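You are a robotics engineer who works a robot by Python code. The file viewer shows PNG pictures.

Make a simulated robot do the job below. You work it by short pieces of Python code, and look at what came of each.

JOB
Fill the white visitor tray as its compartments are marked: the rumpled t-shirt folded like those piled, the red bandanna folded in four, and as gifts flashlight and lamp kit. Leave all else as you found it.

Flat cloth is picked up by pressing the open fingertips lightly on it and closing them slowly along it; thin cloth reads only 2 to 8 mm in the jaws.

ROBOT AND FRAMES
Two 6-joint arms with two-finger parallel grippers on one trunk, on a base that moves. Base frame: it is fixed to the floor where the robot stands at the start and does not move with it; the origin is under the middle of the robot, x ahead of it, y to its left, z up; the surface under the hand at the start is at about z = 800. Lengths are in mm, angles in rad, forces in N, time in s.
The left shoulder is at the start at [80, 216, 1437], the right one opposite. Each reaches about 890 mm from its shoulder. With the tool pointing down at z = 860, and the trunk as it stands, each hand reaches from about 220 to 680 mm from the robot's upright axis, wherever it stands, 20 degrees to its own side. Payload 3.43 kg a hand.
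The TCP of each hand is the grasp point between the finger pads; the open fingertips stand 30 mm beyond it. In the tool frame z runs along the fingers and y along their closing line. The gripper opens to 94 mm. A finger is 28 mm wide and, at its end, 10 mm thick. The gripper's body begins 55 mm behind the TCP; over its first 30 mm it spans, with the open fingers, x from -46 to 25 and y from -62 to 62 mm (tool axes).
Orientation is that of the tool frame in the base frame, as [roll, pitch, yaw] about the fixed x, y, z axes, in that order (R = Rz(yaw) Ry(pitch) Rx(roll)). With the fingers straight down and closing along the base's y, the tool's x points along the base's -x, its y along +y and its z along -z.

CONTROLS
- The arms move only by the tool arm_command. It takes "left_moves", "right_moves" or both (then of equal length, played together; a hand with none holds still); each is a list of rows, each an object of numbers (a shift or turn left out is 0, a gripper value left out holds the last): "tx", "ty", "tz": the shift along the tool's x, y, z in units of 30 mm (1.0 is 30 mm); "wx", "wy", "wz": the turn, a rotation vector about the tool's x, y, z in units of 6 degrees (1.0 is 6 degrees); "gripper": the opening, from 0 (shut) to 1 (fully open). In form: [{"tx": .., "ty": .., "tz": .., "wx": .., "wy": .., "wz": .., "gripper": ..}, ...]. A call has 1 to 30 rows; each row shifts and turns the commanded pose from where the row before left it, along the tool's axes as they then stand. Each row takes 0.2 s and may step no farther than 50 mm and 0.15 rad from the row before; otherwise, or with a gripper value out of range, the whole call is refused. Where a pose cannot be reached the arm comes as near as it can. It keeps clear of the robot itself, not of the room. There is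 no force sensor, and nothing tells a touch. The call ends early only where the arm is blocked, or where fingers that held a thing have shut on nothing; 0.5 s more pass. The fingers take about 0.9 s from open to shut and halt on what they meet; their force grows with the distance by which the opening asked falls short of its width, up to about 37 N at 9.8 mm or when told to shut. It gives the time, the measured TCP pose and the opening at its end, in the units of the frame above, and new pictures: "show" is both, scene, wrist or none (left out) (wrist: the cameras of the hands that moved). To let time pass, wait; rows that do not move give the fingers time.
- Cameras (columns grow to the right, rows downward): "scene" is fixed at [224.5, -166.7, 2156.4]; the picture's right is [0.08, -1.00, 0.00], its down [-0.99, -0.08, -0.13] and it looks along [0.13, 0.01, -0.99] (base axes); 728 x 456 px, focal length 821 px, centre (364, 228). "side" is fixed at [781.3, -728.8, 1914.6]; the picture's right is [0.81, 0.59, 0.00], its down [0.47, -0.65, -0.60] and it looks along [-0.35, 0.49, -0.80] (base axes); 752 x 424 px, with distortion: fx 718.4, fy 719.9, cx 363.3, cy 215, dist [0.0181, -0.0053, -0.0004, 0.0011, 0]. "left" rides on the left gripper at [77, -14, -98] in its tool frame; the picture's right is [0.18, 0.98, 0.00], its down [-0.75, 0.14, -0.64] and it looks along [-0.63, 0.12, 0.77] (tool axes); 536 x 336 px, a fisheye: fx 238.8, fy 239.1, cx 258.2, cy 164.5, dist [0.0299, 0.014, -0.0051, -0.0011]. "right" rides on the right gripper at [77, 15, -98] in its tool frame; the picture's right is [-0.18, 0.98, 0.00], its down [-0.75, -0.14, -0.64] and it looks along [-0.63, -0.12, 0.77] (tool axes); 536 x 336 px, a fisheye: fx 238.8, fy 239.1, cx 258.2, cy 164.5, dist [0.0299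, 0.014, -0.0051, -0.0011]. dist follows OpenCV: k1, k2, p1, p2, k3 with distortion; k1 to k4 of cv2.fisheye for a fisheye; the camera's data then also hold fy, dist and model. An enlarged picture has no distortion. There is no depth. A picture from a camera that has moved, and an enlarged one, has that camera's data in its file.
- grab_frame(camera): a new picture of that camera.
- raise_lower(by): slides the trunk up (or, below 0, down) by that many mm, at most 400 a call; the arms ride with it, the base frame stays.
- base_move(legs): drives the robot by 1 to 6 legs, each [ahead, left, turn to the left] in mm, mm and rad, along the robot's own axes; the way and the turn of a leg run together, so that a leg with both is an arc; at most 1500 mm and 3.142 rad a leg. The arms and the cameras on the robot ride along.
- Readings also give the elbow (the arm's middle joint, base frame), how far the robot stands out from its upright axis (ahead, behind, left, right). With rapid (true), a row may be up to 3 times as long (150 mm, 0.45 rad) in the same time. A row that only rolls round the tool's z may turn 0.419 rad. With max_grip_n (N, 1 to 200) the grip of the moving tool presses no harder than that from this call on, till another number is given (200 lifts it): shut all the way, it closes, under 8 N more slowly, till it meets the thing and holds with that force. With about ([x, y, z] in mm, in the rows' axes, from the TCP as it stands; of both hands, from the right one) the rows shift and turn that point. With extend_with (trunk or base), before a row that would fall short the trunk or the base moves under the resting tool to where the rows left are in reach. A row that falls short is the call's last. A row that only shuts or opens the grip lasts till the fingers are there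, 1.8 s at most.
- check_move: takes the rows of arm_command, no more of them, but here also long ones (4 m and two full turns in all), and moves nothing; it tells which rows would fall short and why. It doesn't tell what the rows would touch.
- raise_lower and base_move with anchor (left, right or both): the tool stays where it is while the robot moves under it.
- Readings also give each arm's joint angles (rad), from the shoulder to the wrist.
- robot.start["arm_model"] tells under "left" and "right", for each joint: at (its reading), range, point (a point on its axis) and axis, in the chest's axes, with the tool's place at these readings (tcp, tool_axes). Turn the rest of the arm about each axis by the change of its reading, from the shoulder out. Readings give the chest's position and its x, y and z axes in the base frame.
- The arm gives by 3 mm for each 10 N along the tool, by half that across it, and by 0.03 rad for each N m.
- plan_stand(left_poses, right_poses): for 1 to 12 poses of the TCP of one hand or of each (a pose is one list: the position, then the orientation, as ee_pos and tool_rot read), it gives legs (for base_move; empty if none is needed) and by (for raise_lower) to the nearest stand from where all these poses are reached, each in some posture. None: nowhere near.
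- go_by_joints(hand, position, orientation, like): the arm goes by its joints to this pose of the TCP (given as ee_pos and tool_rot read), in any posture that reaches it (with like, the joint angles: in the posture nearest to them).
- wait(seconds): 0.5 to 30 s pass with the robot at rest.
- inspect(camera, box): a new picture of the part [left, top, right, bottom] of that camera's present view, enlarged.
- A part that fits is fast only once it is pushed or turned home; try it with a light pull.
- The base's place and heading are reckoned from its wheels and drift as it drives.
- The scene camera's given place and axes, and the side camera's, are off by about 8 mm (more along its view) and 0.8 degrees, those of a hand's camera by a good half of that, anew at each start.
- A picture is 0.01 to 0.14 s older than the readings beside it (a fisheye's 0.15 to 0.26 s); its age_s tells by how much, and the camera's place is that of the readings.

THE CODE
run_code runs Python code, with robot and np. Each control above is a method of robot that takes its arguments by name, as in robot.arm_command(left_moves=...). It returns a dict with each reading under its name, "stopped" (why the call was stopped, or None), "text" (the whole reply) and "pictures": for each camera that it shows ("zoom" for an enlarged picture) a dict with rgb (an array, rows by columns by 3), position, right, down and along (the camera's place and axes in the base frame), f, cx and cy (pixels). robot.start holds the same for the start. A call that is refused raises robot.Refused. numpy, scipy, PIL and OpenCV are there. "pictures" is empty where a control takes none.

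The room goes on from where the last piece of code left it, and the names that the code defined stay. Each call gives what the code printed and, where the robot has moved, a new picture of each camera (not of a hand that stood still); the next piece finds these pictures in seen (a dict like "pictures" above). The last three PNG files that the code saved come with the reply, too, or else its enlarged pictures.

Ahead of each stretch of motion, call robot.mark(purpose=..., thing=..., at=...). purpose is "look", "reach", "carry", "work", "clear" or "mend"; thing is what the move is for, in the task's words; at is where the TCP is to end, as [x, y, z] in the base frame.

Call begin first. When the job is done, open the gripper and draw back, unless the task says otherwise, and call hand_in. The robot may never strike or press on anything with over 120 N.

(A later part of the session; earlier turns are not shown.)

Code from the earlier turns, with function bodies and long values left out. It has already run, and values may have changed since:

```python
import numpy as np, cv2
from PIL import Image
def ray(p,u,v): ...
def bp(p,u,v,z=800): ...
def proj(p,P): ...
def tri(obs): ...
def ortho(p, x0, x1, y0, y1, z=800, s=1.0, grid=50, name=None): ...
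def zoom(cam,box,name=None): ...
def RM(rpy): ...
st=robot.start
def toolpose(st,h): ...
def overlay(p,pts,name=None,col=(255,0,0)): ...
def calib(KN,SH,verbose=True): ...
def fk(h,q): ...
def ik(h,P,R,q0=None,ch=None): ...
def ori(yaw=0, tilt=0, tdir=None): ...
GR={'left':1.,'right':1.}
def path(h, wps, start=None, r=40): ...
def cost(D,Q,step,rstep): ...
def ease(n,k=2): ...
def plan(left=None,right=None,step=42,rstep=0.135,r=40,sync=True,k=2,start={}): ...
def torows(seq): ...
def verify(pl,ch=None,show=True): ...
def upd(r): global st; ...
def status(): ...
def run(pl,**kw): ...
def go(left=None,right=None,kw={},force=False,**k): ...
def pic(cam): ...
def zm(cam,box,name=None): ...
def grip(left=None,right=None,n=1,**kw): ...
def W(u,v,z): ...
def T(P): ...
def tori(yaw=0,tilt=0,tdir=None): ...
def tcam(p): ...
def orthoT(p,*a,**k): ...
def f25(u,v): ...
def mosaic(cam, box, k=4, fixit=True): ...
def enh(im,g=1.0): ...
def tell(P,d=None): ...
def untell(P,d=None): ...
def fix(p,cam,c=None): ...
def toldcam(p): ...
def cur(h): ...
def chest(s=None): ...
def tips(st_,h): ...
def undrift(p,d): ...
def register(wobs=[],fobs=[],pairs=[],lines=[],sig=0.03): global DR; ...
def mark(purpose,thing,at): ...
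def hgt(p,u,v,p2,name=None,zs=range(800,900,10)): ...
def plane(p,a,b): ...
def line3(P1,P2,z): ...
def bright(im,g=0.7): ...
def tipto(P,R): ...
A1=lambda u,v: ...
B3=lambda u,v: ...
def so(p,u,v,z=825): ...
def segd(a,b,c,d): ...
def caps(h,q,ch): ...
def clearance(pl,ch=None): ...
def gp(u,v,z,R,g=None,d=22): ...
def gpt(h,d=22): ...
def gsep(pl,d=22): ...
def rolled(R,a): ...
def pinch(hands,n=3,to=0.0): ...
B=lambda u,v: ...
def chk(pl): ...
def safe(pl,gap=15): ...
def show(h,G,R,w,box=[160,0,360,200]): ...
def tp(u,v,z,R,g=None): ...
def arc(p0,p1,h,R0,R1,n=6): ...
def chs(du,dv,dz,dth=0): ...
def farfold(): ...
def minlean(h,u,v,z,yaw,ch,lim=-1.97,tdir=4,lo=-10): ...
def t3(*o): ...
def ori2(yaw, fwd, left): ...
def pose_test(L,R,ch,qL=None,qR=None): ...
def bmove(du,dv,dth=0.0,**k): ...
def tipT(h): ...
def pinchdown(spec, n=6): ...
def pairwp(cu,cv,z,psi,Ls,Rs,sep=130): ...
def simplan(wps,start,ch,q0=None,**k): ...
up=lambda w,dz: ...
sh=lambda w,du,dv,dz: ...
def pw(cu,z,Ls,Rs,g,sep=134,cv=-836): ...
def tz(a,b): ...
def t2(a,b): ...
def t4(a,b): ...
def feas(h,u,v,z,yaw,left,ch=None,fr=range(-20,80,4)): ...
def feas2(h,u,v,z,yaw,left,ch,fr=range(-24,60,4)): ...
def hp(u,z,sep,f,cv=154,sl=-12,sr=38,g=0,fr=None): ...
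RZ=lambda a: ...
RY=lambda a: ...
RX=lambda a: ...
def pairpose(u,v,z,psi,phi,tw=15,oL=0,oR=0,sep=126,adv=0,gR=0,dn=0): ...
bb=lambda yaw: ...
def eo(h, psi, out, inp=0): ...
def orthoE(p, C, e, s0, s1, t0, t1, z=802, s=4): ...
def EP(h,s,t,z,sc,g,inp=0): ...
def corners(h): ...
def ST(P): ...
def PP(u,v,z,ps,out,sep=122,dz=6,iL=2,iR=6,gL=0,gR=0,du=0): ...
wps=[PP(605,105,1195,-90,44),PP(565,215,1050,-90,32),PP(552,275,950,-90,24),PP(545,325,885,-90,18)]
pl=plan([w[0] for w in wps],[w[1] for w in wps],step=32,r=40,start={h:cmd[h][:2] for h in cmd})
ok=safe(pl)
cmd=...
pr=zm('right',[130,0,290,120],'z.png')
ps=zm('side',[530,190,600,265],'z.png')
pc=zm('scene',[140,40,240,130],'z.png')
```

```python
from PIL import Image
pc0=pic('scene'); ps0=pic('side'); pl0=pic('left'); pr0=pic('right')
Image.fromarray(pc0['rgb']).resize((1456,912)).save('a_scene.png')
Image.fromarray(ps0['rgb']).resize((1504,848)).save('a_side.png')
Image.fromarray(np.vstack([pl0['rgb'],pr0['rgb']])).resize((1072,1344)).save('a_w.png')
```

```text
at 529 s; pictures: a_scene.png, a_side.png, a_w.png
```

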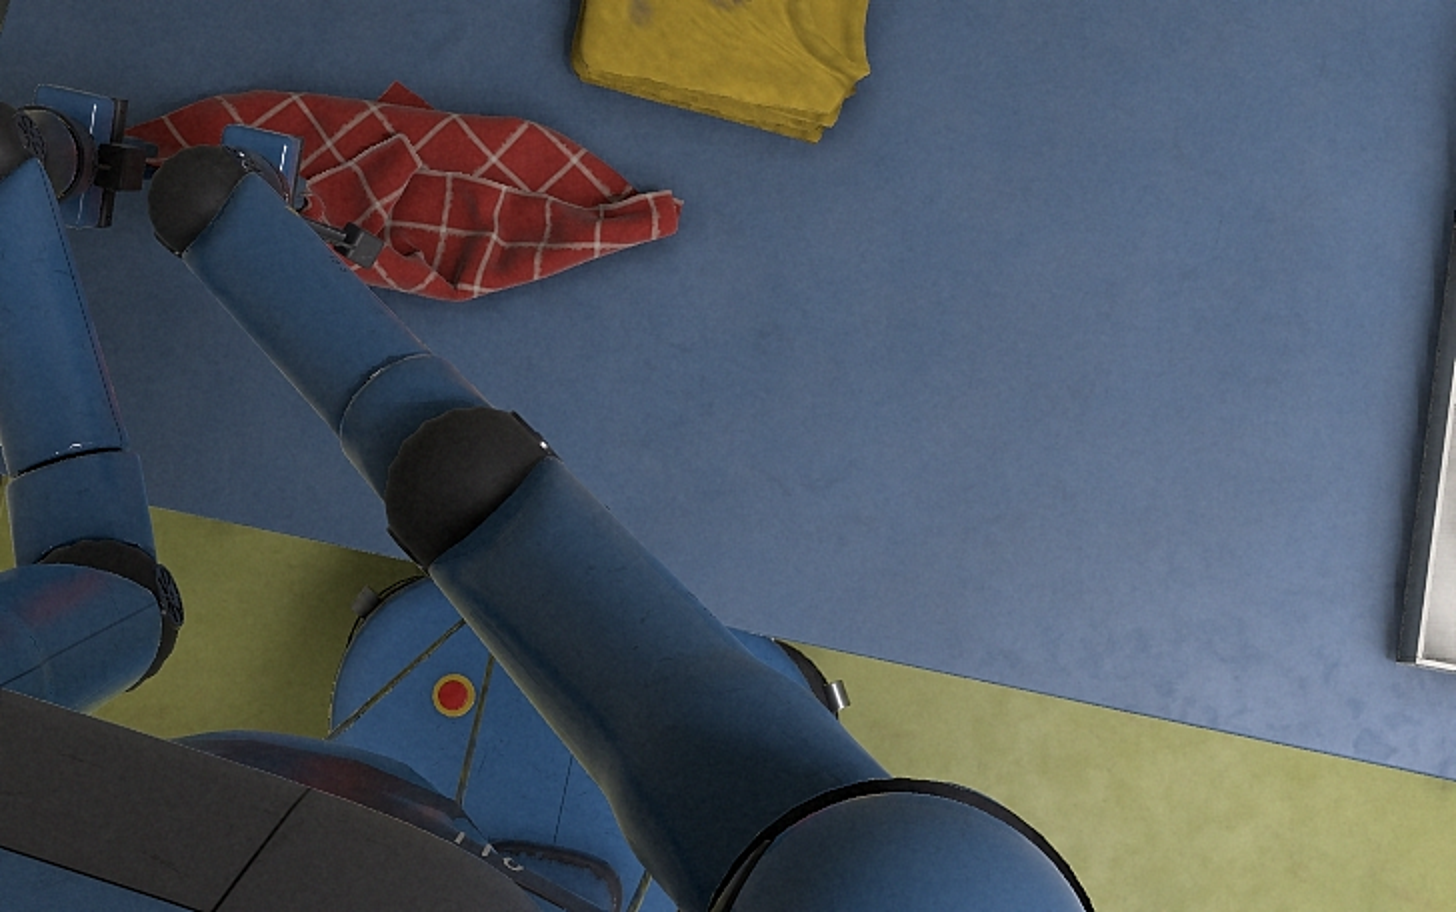

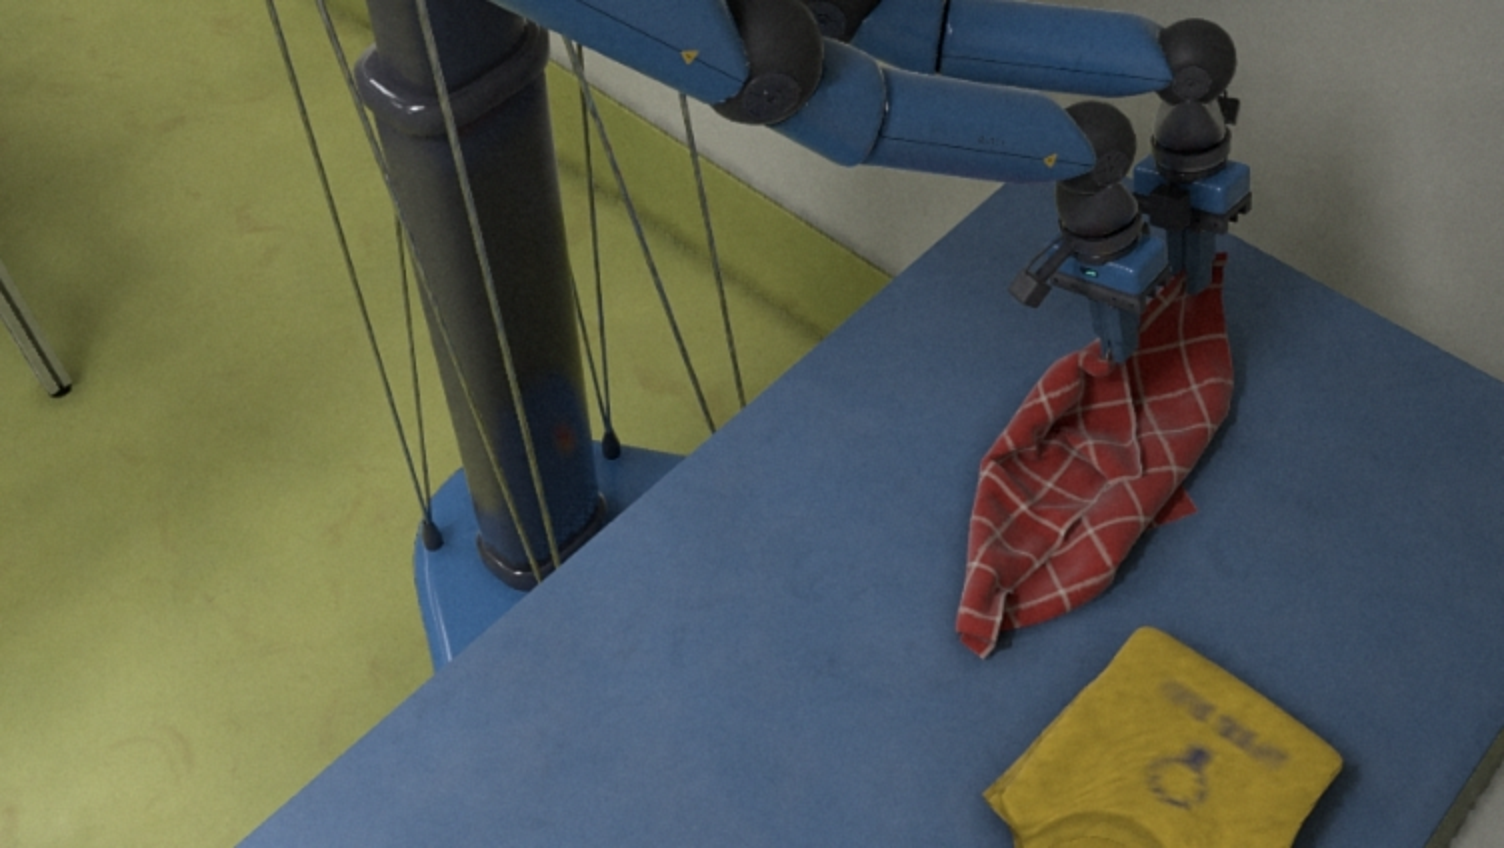

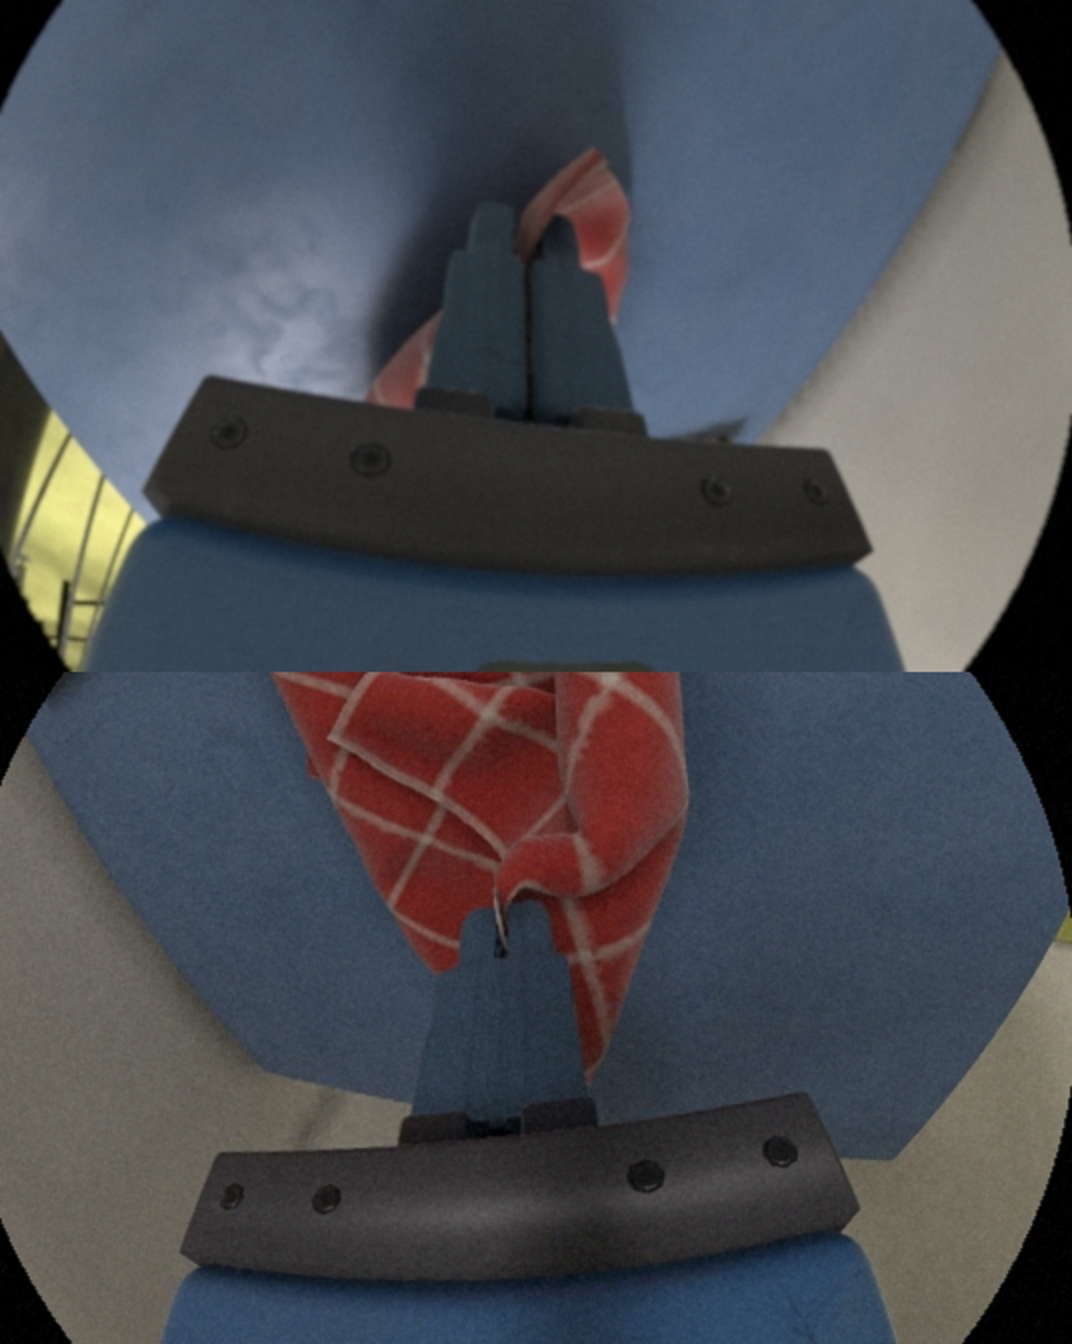

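```python
k=1/1.6
print('corner',t3((pr,240*k,332*k),(pc,665*k,216*k),(ps,652*k,400*k)))
print('corner r+c',t3((pr,240*k,332*k),(pc,665*k,216*k)))
print('last line top edge',t3((pr,522*k,508*k),(ps,617*k,250*k),(pc,472*k,340*k)))
print('crossing flap',t3((pr,632*k,298*k),(ps,424*k,278*k),(pc,573*k,503*k)))
print('body crossing',t3((pr,497*k,618*k),(ps,728*k,238*k),(pc,377*k,256*k)))
for n,p in(('zr',pr),('zs',ps),('zc',pc)):
    im=Image.fromarray(bright(p['rgb'])); im=im.resize((int(im.width*1.6),int(im.height*1.6)),Image.BICUBIC); im.save(n+'.png')
```

```text
corner (array([623.6, 199.8, 840. ]), array([3.4, 2.4, 1.5]))
corner r+c (array([625.4, 200.8, 838. ]), array([2.8, 2.8]))
last line top edge (array([593.1, 236.5, 826.9]), array([3. , 0.3, 3.2]))
crossing flap (array([565.7, 209.1, 819.6]), array([2. , 0.6, 2.1]))
body crossing (array([607.8, 259.6, 823.4]), array([2.7, 0.9, 2. ]))
at 529 s; pictures: zr.png, zs.png, zc.png
```

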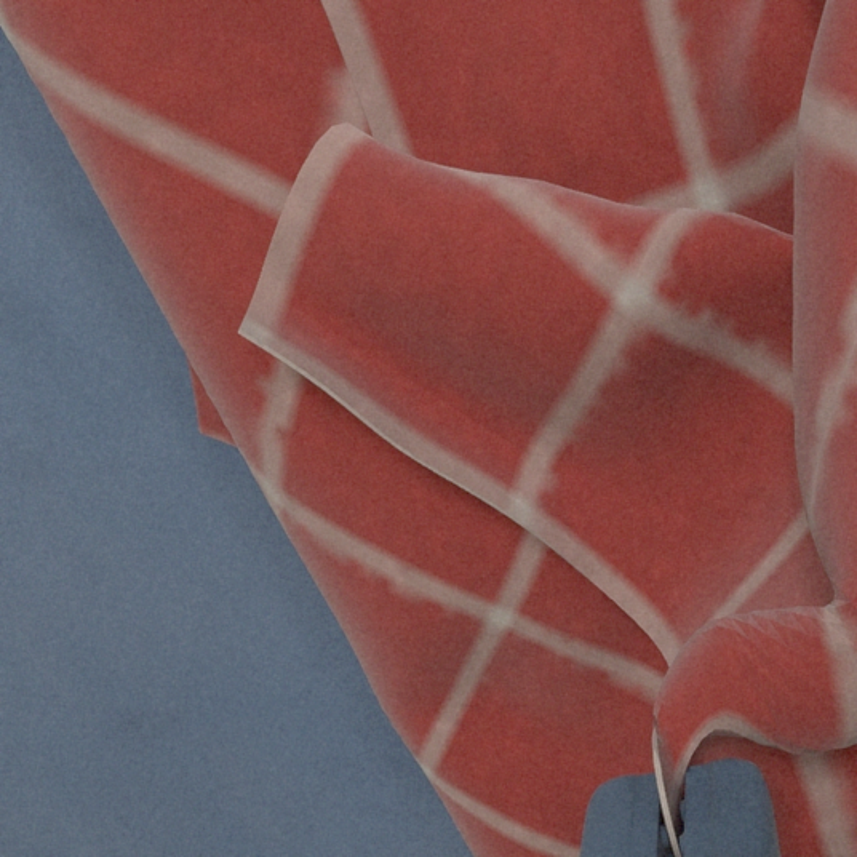

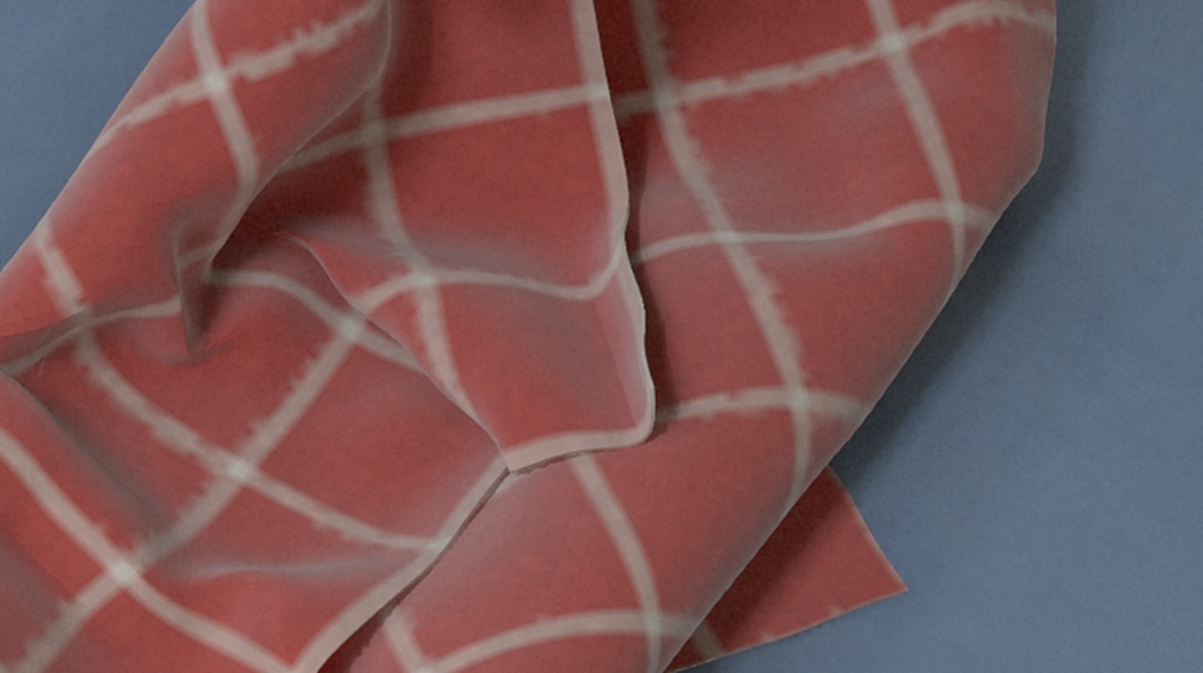

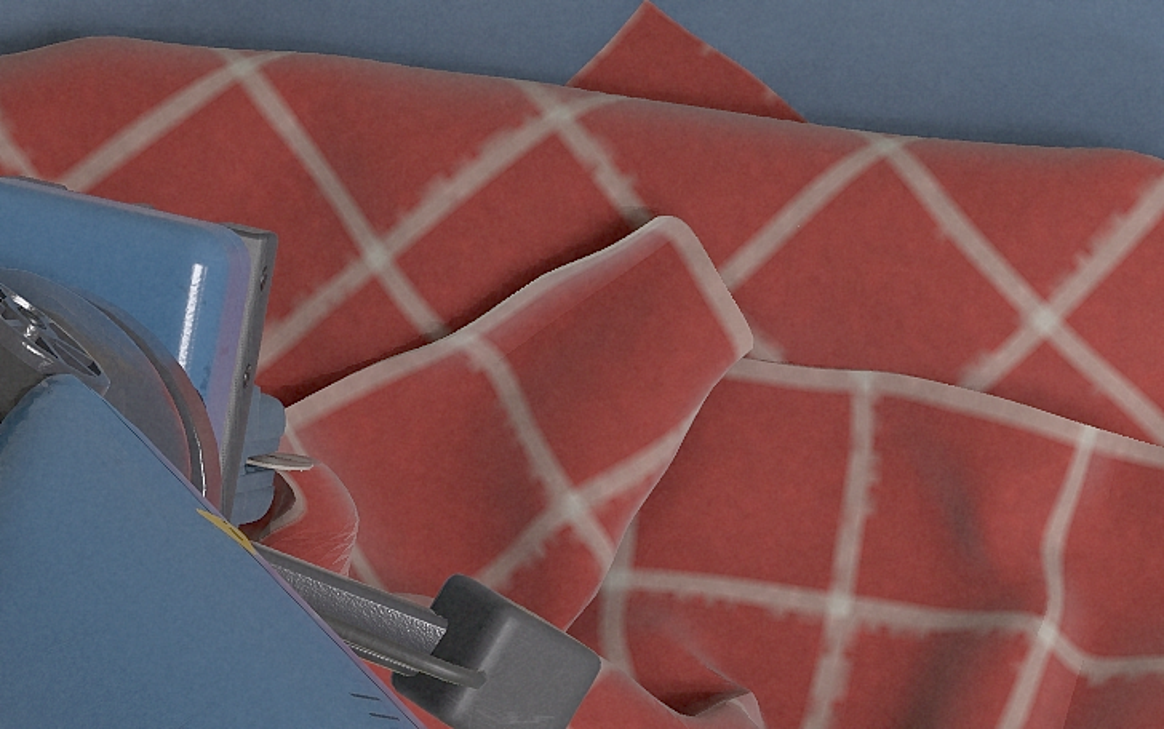

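```python
Lp=tp(544,386,860,cmd['left'][1],0)
for out in (10,18):
  for dv,dz in((0,-150),(0,-110),(100,-45),(130,0),(60,-100)):
    Rp=tp(614,212,826,eo('right',-50,out,5),0.3)
    print(out,dv,dz,end=' ')
    pose_test(Lp,Rp,chs(0,dv,dz),qL=[0.513,0.044,0,1.559,0.194,-1.347,-2.133],qR=[-0.96,0.756,0,0.464,-0.239,-0.967,-0.482])
# where is the leg seen in the side picture?
def onplane(p,x,y,z):
    return None
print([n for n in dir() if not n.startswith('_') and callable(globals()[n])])
```

```text
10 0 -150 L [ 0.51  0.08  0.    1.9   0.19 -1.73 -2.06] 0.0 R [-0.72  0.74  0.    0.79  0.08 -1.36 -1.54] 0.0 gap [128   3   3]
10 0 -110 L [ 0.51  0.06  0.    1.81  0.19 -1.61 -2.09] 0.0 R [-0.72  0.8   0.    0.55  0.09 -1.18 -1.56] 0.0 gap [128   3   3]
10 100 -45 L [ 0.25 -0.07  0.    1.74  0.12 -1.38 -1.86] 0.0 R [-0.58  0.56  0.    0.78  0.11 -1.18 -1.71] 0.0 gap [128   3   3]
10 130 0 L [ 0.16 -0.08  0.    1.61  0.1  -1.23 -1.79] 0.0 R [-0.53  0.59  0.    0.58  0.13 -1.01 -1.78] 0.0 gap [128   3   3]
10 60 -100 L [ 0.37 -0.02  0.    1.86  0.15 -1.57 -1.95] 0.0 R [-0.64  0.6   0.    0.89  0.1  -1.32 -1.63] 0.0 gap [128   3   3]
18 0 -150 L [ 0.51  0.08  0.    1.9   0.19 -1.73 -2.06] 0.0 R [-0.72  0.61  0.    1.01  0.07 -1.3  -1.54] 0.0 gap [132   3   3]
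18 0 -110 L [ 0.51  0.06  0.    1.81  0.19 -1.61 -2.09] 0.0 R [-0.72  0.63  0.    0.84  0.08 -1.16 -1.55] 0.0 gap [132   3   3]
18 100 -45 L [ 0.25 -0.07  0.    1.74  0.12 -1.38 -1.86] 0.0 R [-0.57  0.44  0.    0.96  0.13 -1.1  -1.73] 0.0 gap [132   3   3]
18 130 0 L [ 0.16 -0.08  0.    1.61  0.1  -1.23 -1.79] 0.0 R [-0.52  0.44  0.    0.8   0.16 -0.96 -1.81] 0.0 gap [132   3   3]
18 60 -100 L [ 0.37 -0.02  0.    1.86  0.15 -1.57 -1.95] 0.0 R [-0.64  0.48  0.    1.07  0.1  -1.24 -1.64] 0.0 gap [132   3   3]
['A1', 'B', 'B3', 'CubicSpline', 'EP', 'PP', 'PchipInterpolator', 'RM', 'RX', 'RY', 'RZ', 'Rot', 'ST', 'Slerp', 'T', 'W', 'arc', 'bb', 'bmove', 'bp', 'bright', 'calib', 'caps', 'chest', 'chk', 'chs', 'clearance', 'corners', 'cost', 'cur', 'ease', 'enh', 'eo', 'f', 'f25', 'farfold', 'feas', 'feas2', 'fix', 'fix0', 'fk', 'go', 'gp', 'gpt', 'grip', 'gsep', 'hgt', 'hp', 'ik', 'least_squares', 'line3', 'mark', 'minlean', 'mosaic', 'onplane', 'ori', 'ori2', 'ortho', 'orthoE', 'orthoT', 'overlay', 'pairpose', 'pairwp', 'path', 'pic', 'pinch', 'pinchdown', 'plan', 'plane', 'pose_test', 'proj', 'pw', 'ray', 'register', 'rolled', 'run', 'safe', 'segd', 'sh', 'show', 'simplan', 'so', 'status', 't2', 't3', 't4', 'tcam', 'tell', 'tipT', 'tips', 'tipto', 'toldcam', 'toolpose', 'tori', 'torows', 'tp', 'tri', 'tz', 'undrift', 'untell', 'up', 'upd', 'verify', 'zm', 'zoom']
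at 529 s; pictures: none, as the robot has not moved
```

```python
mark('reach','red bandanna',W(612,214,856))
upd(robot.raise_lower(by=-130,anchor='both')); status()
R0=cmd['right'][1]
wp=[tp(541,270,864,R0,0),tp(541,270,863,R0,0.25),tp(548,262,885,eo('right',-80,17,5),0.3),tp(585,238,905,eo('right',-50,12,5),0.3)]
pl=plan(right=wp,r=8)
print(len(pl['right']),[round(x[2],2) for x in pl['right']],[T(x[0]+30*x[1][:,2]).round().tolist() for x in pl['right']])
print(safe(pl))
```

```text
left [579.81363408 317.74689175 914.1       ] z [ 0.3  -0.07 -0.95] y [ 0.94 -0.11  0.31] w 5.9 q [0.513, 0.089, 0.0, 1.918, 0.19, -1.749, -2.054]
right [564.3964837  193.50776155 919.6       ] z [ 0.32  0.07 -0.95] y [-0.94  0.12 -0.31] w 1.7 q [-0.962, 0.627, 0.0, 1.122, -0.197, -1.484, -0.602]
t 531.8 base [59.3, -11.5, -0.053] chest [57.1, -13.4, 1366.1]
9 [np.float64(0.0), np.float64(0.0), np.float64(0.26), np.float64(0.3), np.float64(0.3), np.float64(0.3), np.float64(0.3), np.float64(0.3), np.float64(0.3)] [[545.0, 266.0, 891.0], [543.0, 268.0, 878.0], [543.0, 268.0, 868.0], [549.0, 262.0, 884.0], [557.0, 256.0, 890.0], [567.0, 250.0, 895.0], [576.0, 244.0, 900.0], [582.0, 240.0, 903.0], [585.0, 238.0, 905.0]]
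True
at 532 s; pictures: scene, side
```

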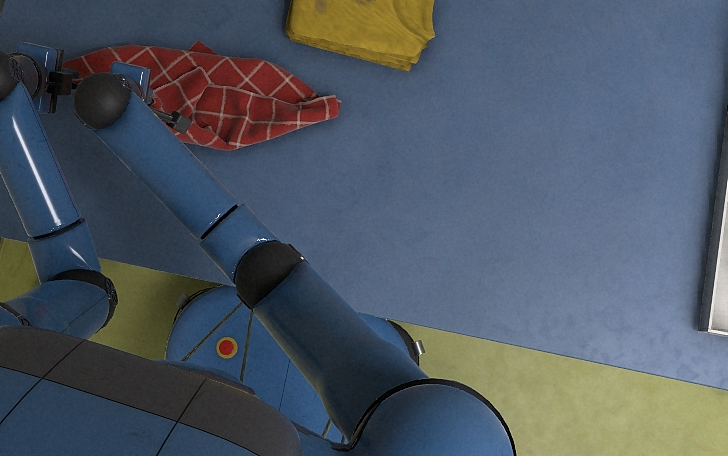

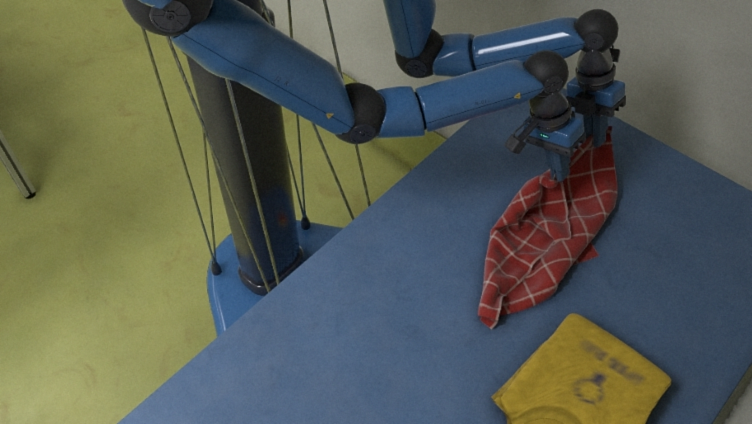

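```python
a=plan(right=[tp(541,270,864,R0,0)])['right']
b=plan(right=[tp(545,265,886,eo('right',-84,17,5),0.3),tp(585,238,905,eo('right',-50,12,5),0.3)],r=12,start={'right':a[-1][:2]})['right']
seq=a+[(a[-1][0],a[-1][1],0.3)]+[(x[0],x[1],0.3) for x in b[1:]]
pl={'right':seq}
if safe(pl): run(pl); cmd['right']=seq[-1]
pr=zm('right',[90,0,300,170],'zr.png'); ps=zm('side',[500,160,620,270],'zs.png'); pc=zm('scene',[120,30,270,130],'zc.png')
```

```text
right at [606.2304739  157.21950912 934.1       ] err [-0.  -0.5 -0.1] rot err 0.003 w 27.7
at 539 s; pictures: scene, right, side, zr.png, zs.png, zc.png
```

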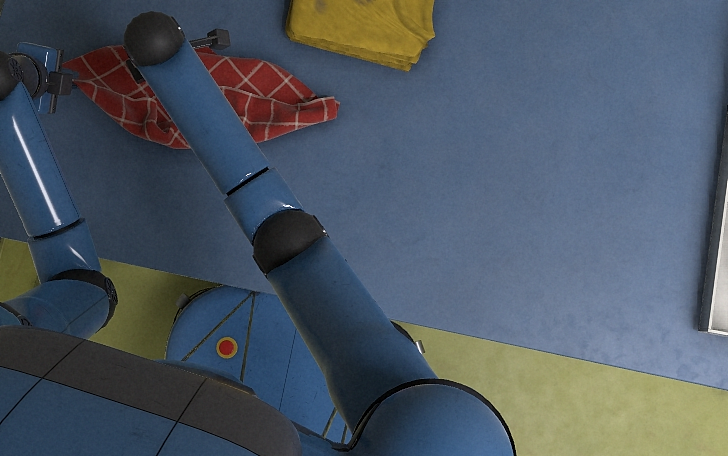

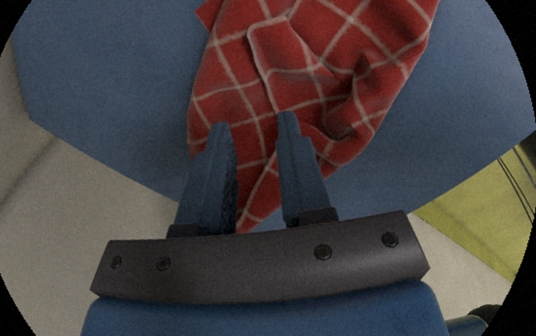

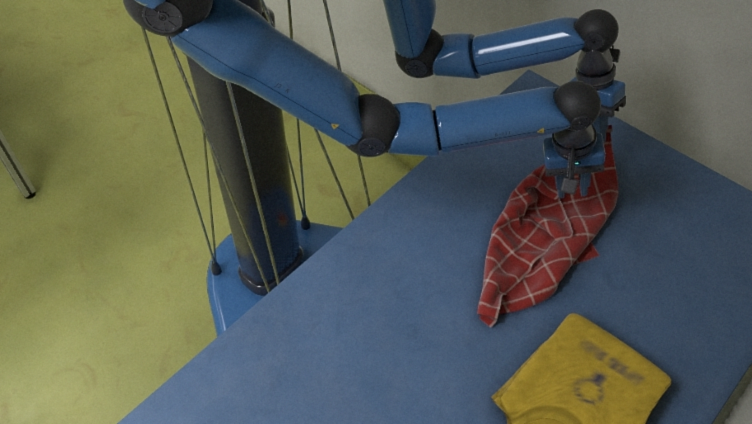

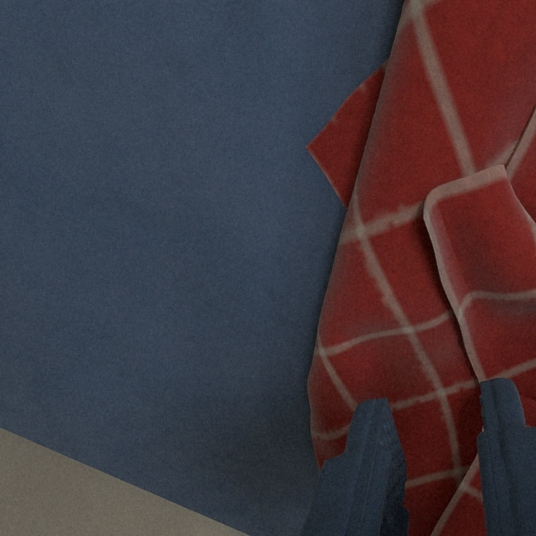

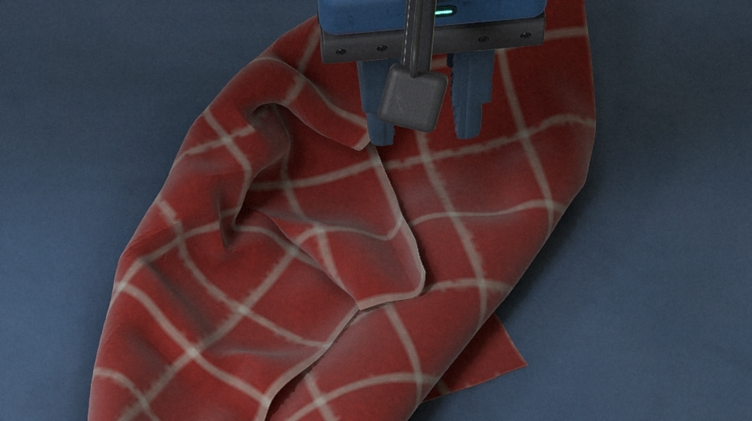

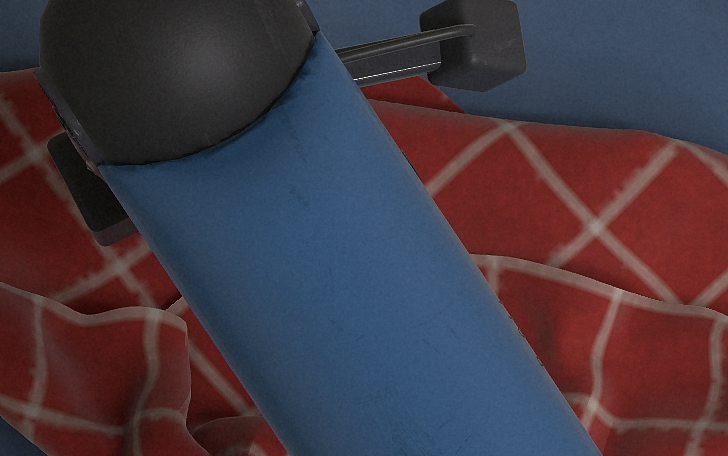

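```python
pr=zm('right',[210,0,320,110]); ps=zm('side',[540,190,600,250])
for n,p in(('zr',pr),('zs',ps)):
    im=Image.fromarray(bright(p['rgb'])); im=im.resize((int(im.width*1.6),int(im.height*1.6)),Image.BICUBIC); im.save(n+'.png')
```

```text
at 542 s; pictures: zr.png, zs.png
```

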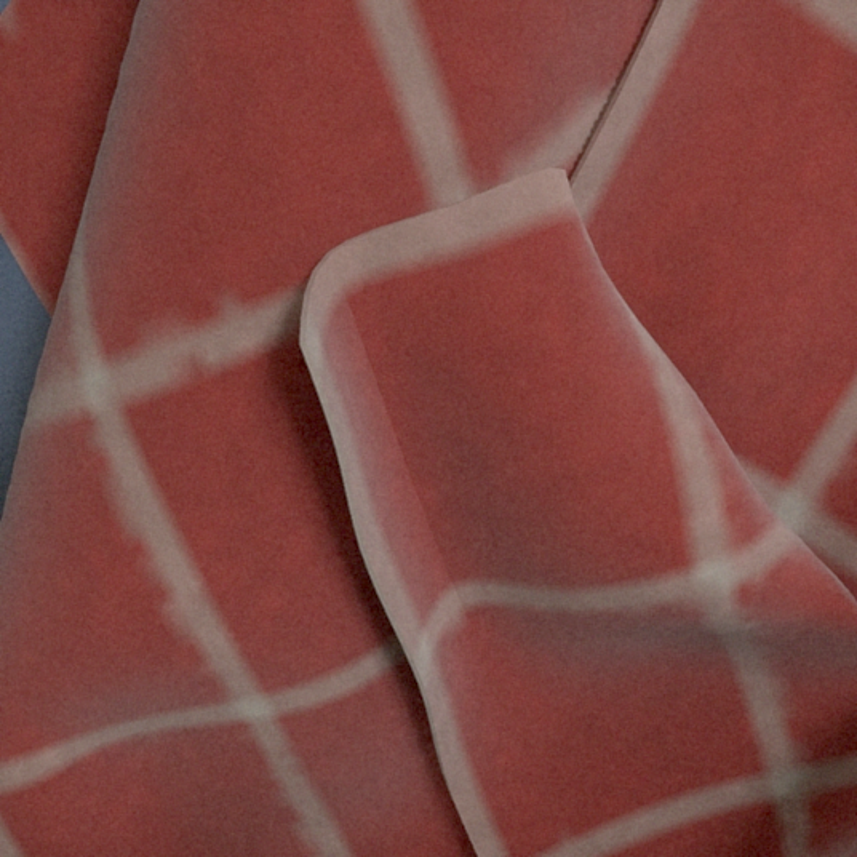

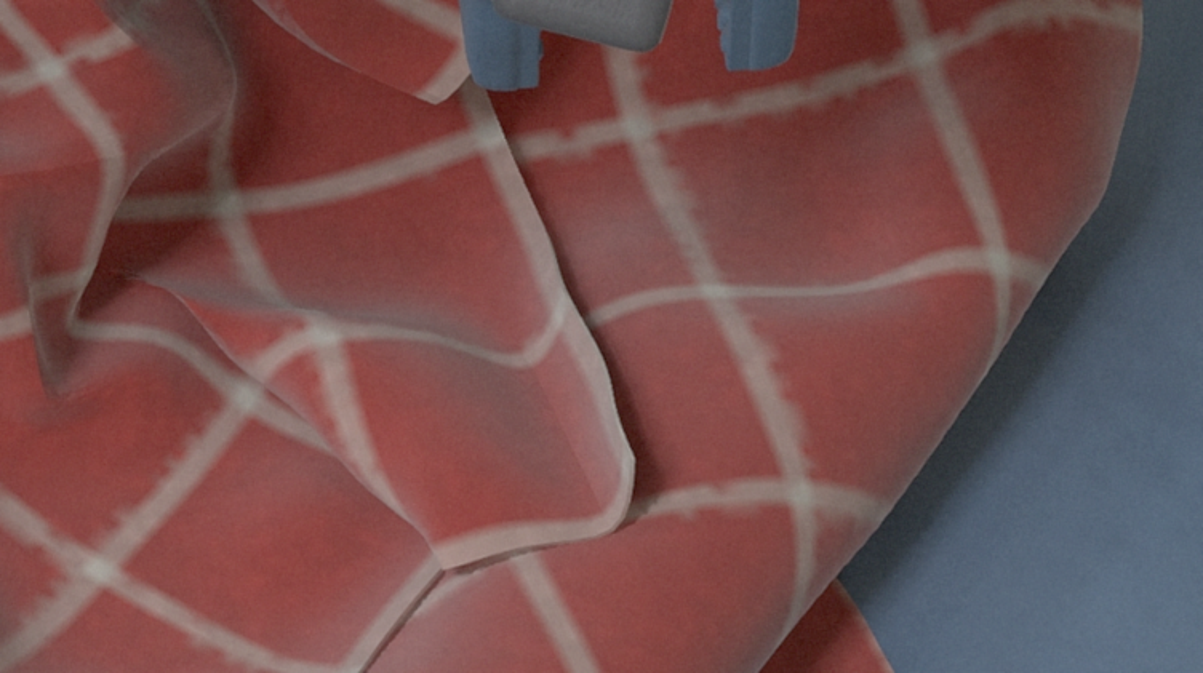

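```python
print('corner',t3((pr,301*k,340*k),(ps,635*k,458*k)))
print('last line',t3((pr,422*k,650*k),(ps,568*k,310*k)))
print('lip base at side edge',t3((pr,345*k,265*k),(ps,605*k,528*k)))
print('zfold end',t3((pr,565*k,172*k),(ps,443*k,570*k)))
print('body x near corner',t3((pr,95*k,385*k),(ps,797*k,490*k),(pc0,372/2,113/2)))
print('body x near corner',t3((pr,95*k,385*k),(ps,797*k,490*k)))
print('body x',t3((pr,258*k,708*k),(ps,712*k,291*k)))
print('flap x',t3((pr,715*k,578*k),(ps,322*k,333*k)))
for P in([623.6,199.8,840],[593.1,236.5,826.9],[607.8,259.6,823.4],[565.7,209.1,819.6]):
    print(P,np.round(np.array(proj(pr,W(*P)))*1.6),np.round(np.array(proj(ps,W(*P)))*1.6))
# fingertips in side picture
t,R=cur('right'); w=st['right_gripper_width']/2
for sg in(-1,1): print('tip',np.round(np.array(proj(ps,t+R@np.array([14,sg*(w+5),30])))*1.6))
```

```text
corner (array([621.7, 209.9, 839.4]), array([0.9, 0.9]))
last line (array([590.4, 245.7, 816.8]), array([0.3, 0.3]))
lip base at side edge (array([622.1, 206.4, 823.5]), array([0.6, 0.6]))
zfold end (array([605. , 187.4, 814.7]), array([0.6, 0.6]))
body x near corner (array([641.6, 229.8, 829.5]), array([3.1, 0.7, 3.1]))
body x near corner (array([642.4, 233. , 827. ]), array([1.5, 1.5]))
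body x (array([605.8, 270.4, 812.3]), array([0.7, 0.7]))
flap x (array([562.1, 214.4, 815.6]), array([0., 0.]))
[623.6, 199.8, 840] [335. 241.] [618. 498.]
[593.1, 236.5, 826.9] [424. 620.] [564. 315.]
[607.8, 259.6, 823.4] [263. 680.] [708. 294.]
[565.7, 209.1, 819.6] [718. 543.] [327. 349.]
tip [767.  53.]
tip [524.  76.]
at 542 s; pictures: none, as the robot has not moved
```

```python
mark('reach','red bandanna',W(612,218,855))
Rg=eo('right',-49,6,-10)
pl=plan(right=[tp(609,218,862,Rg,0.22),tp(611,218,848,Rg,0.22)],r=10)
if safe(pl): run(pl); cmd['right']=pl['right'][-1]
pr=zm('right',[200,40,330,170]); ps=zm('side',[545,190,605,250])
for n,p in(('zr',pr),('zs',ps)):
    im=Image.fromarray(bright(p['rgb'])); im=im.resize((int(im.width*1.6),int(im.height*1.6)),Image.BICUBIC); im.save(n+'.png')
```

```text
right at [627.91516624 142.84508329 877.7       ] err [-0.  -0.   0.3] rot err 0.007 w 20.8
at 544 s; pictures: scene, right, side, zr.png, zs.png
```

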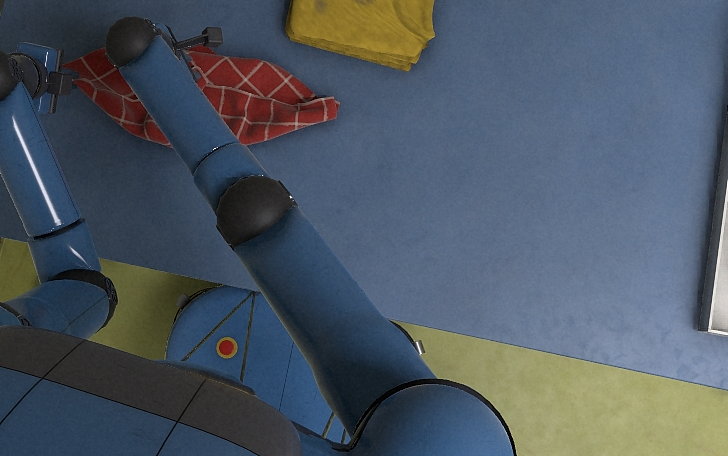

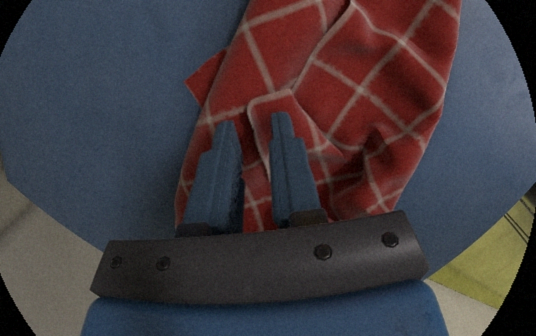

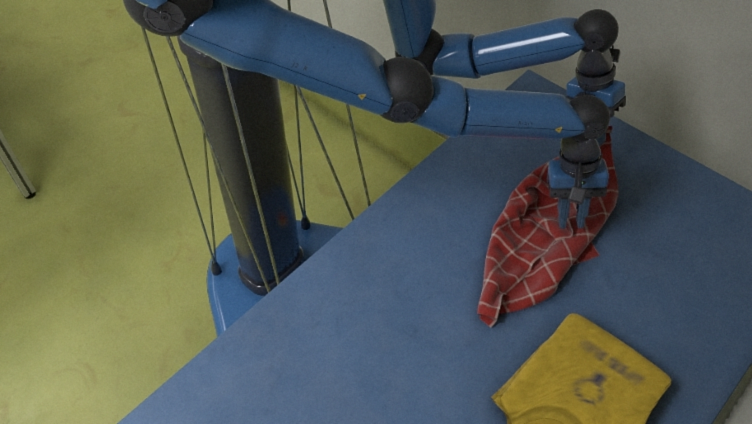

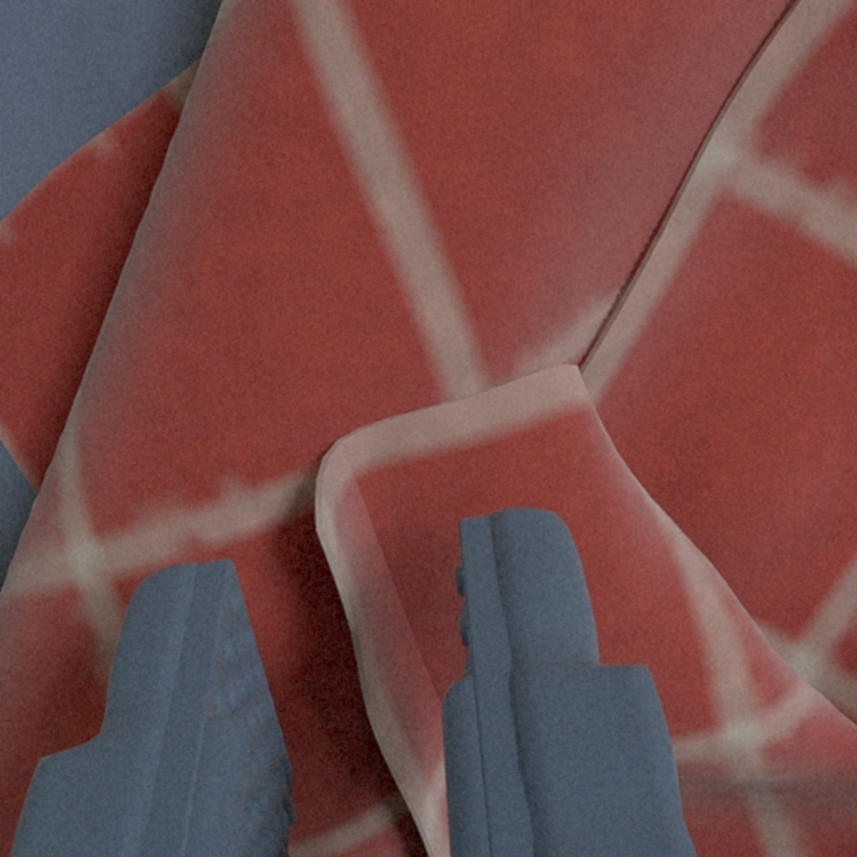

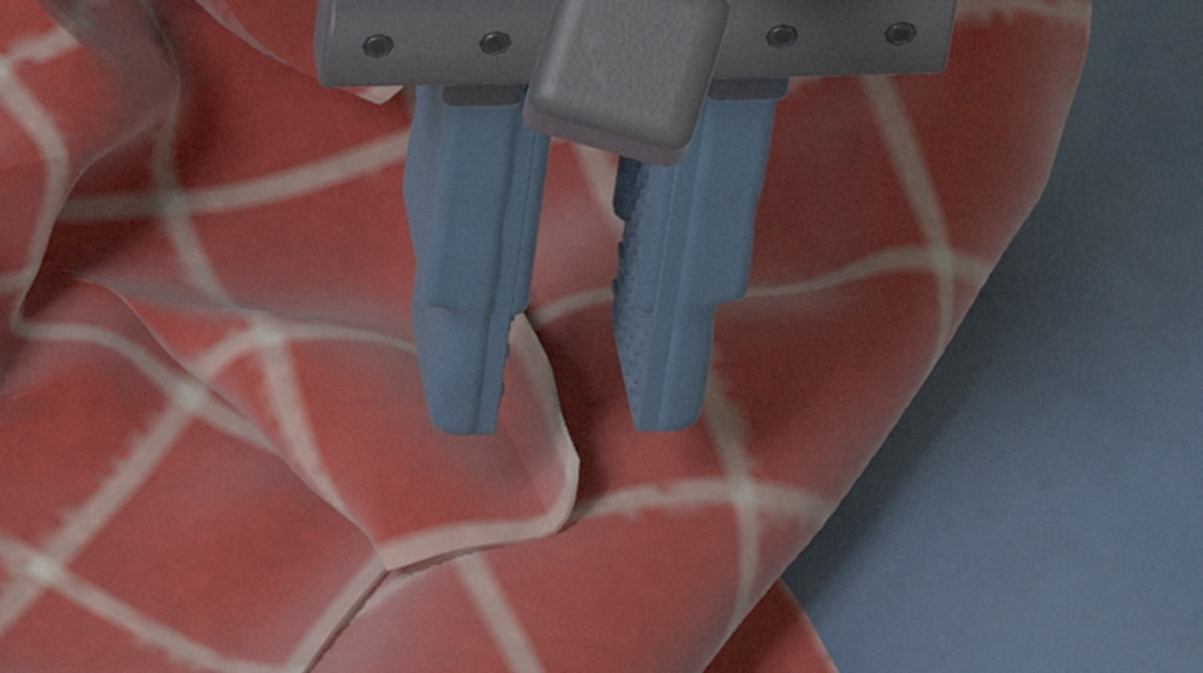

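```python
print('corner',t3((pr,317*k,525*k),(ps,579*k,458*k)))
print('lip base',t3((pr,348*k,458*k),(ps,550*k,528*k)))
print('body x',t3((pr,80*k,555*k),(ps,742*k,490*k)))
print('flap x',t3((pr,745*k,735*k),(ps,267*k,333*k)))
print('zfold',t3((pr,578*k,366*k),(ps,388*k,570*k)))
t,R=cur('right'); w=st['right_gripper_width']/2
for sg in(-1,1):
    for x in(14,-14):
        P=t+R@np.array([x,sg*w,30]); print('tip',T(P).round(1),np.round(np.array(proj(ps,P))*1.6),np.round(np.array(proj(pr,P))*1.6))
```

```text
corner (array([620.9, 212.1, 836.1]), array([0.6, 0.6]))
lip base (array([621.3, 209.7, 819.2]), array([0.6, 0.6]))
body x (array([642.5, 233.7, 826.4]), array([1.6, 1.6]))
flap x (array([561.8, 213.8, 817.2]), array([0.9, 0.9]))
zfold (array([604.4, 188.1, 813.5]), array([0., 0.]))
tip [627.6 214.  851.8] [647. 417.] [228. 558.]
tip [610.  235.2 846.9] [617. 301.] [292. 777.]
tip [611.9 200.5 849.7] [516. 422.] [436. 523.]
tip [594.3 221.7 844.8] [489. 306.] [477. 749.]
at 544 s; pictures: none, as the robot has not moved
```

```python
a=plan(right=[tp(609.5,219.5,821.5,Rg,0.2)],step=14)['right']
t0=a[-1][0]
seq=a+[(t0+np.array([0,0,0.4*i]),Rg,g) for i,g in enumerate([0.14,0.08,0.0,0.0,0.0])]
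pl={'right':seq}
if safe(pl): run(pl); cmd['right']=seq[-1]
pr=zm('right',[200,40,330,170]); ps=zm('side',[545,190,605,250])
for n,p in(('zr',pr),('zs',ps)):
    im=Image.fromarray(bright(p['rgb'])); im.save(n+'.png')
```

```text
right rows 9 maxerr 3.2 bad [4, 5, 6, 7, 8, 9] qmin [-0.83  0.9   0.    0.22 -0.21 -1.33 -1.38] qmax [-0.83  1.    0.    0.5  -0.2  -1.13 -1.34] dq 0.12 elbow end [ 375.  -30. 1200.]
CHECK: right hand would fall short: row 4 (row 4: the arm is stretched; short by 5.0 mm and 0.0 rad; the last pose is in reach with the trunk moved by -150.0 mm; with extend_with the robot looks for a place from which the rows are in reach)
at 547 s; pictures: scene, side, zr.png, zs.png
```

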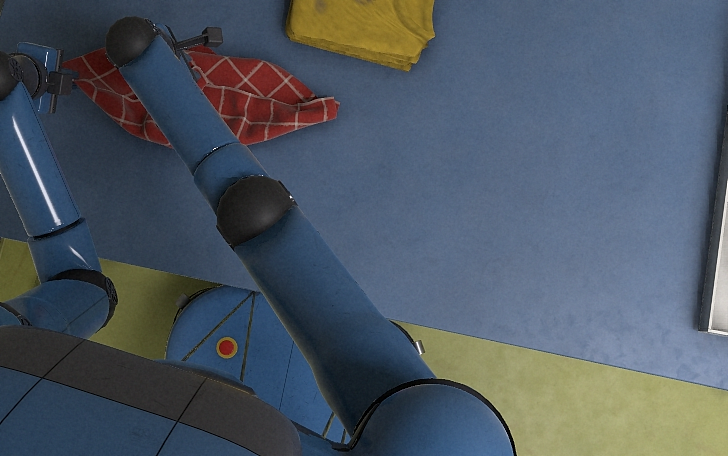

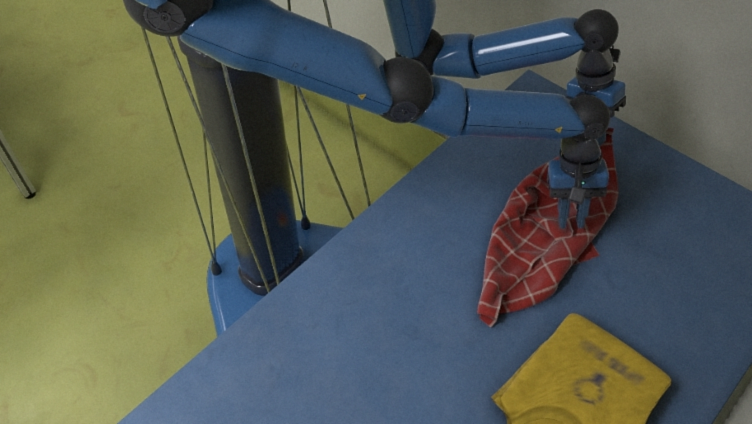

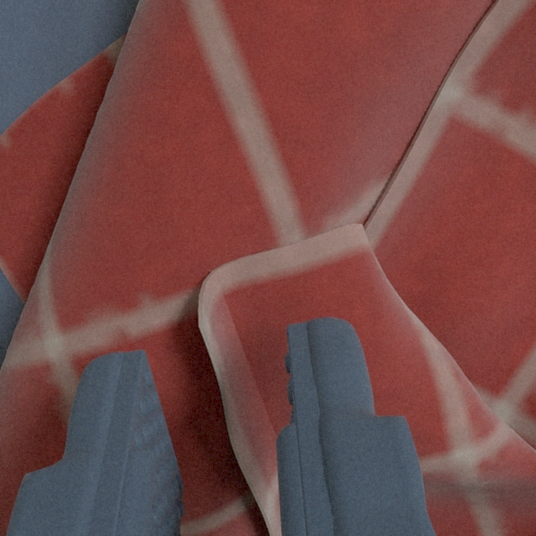

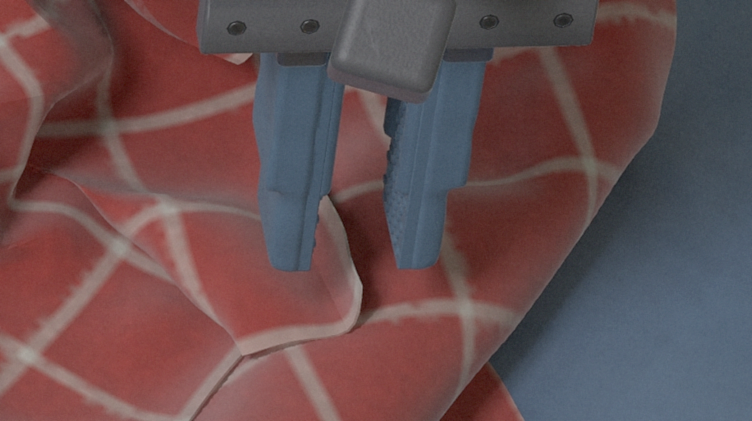

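```python
upd(robot.raise_lower(by=-26)); print(tipT('left'),tipT('right'))
t0=tp(609.5,219,821.5,Rg,0)[0]
c0=cur('right')
seq=[(c0[0],c0[1],GR['right'])]+[(t0+np.array([0,0,0.4*i]),Rg,g) for i,g in enumerate([0.18,0.13,0.07,0.0,0.0,0.0])]
pl={'right':seq}
if safe(pl): run(pl); cmd['right']=seq[-1]
pr=zm('right',[200,40,330,170]); ps=zm('side',[545,190,605,250])
for n,p in(('zr',pr),('zs',ps)):
    im=Image.fromarray(bright(p['rgb'])); im.save(n+'.png')
```

```text
[544.4 385.3 859.5] [610.5 218.  823. ]
right at [626.26997702 144.11919177 852.3       ] err [-0.3  0.1 -0.6] rot err 0.008 w 1.7
at 554 s; pictures: scene, right, left, side, zr.png, zs.png
```

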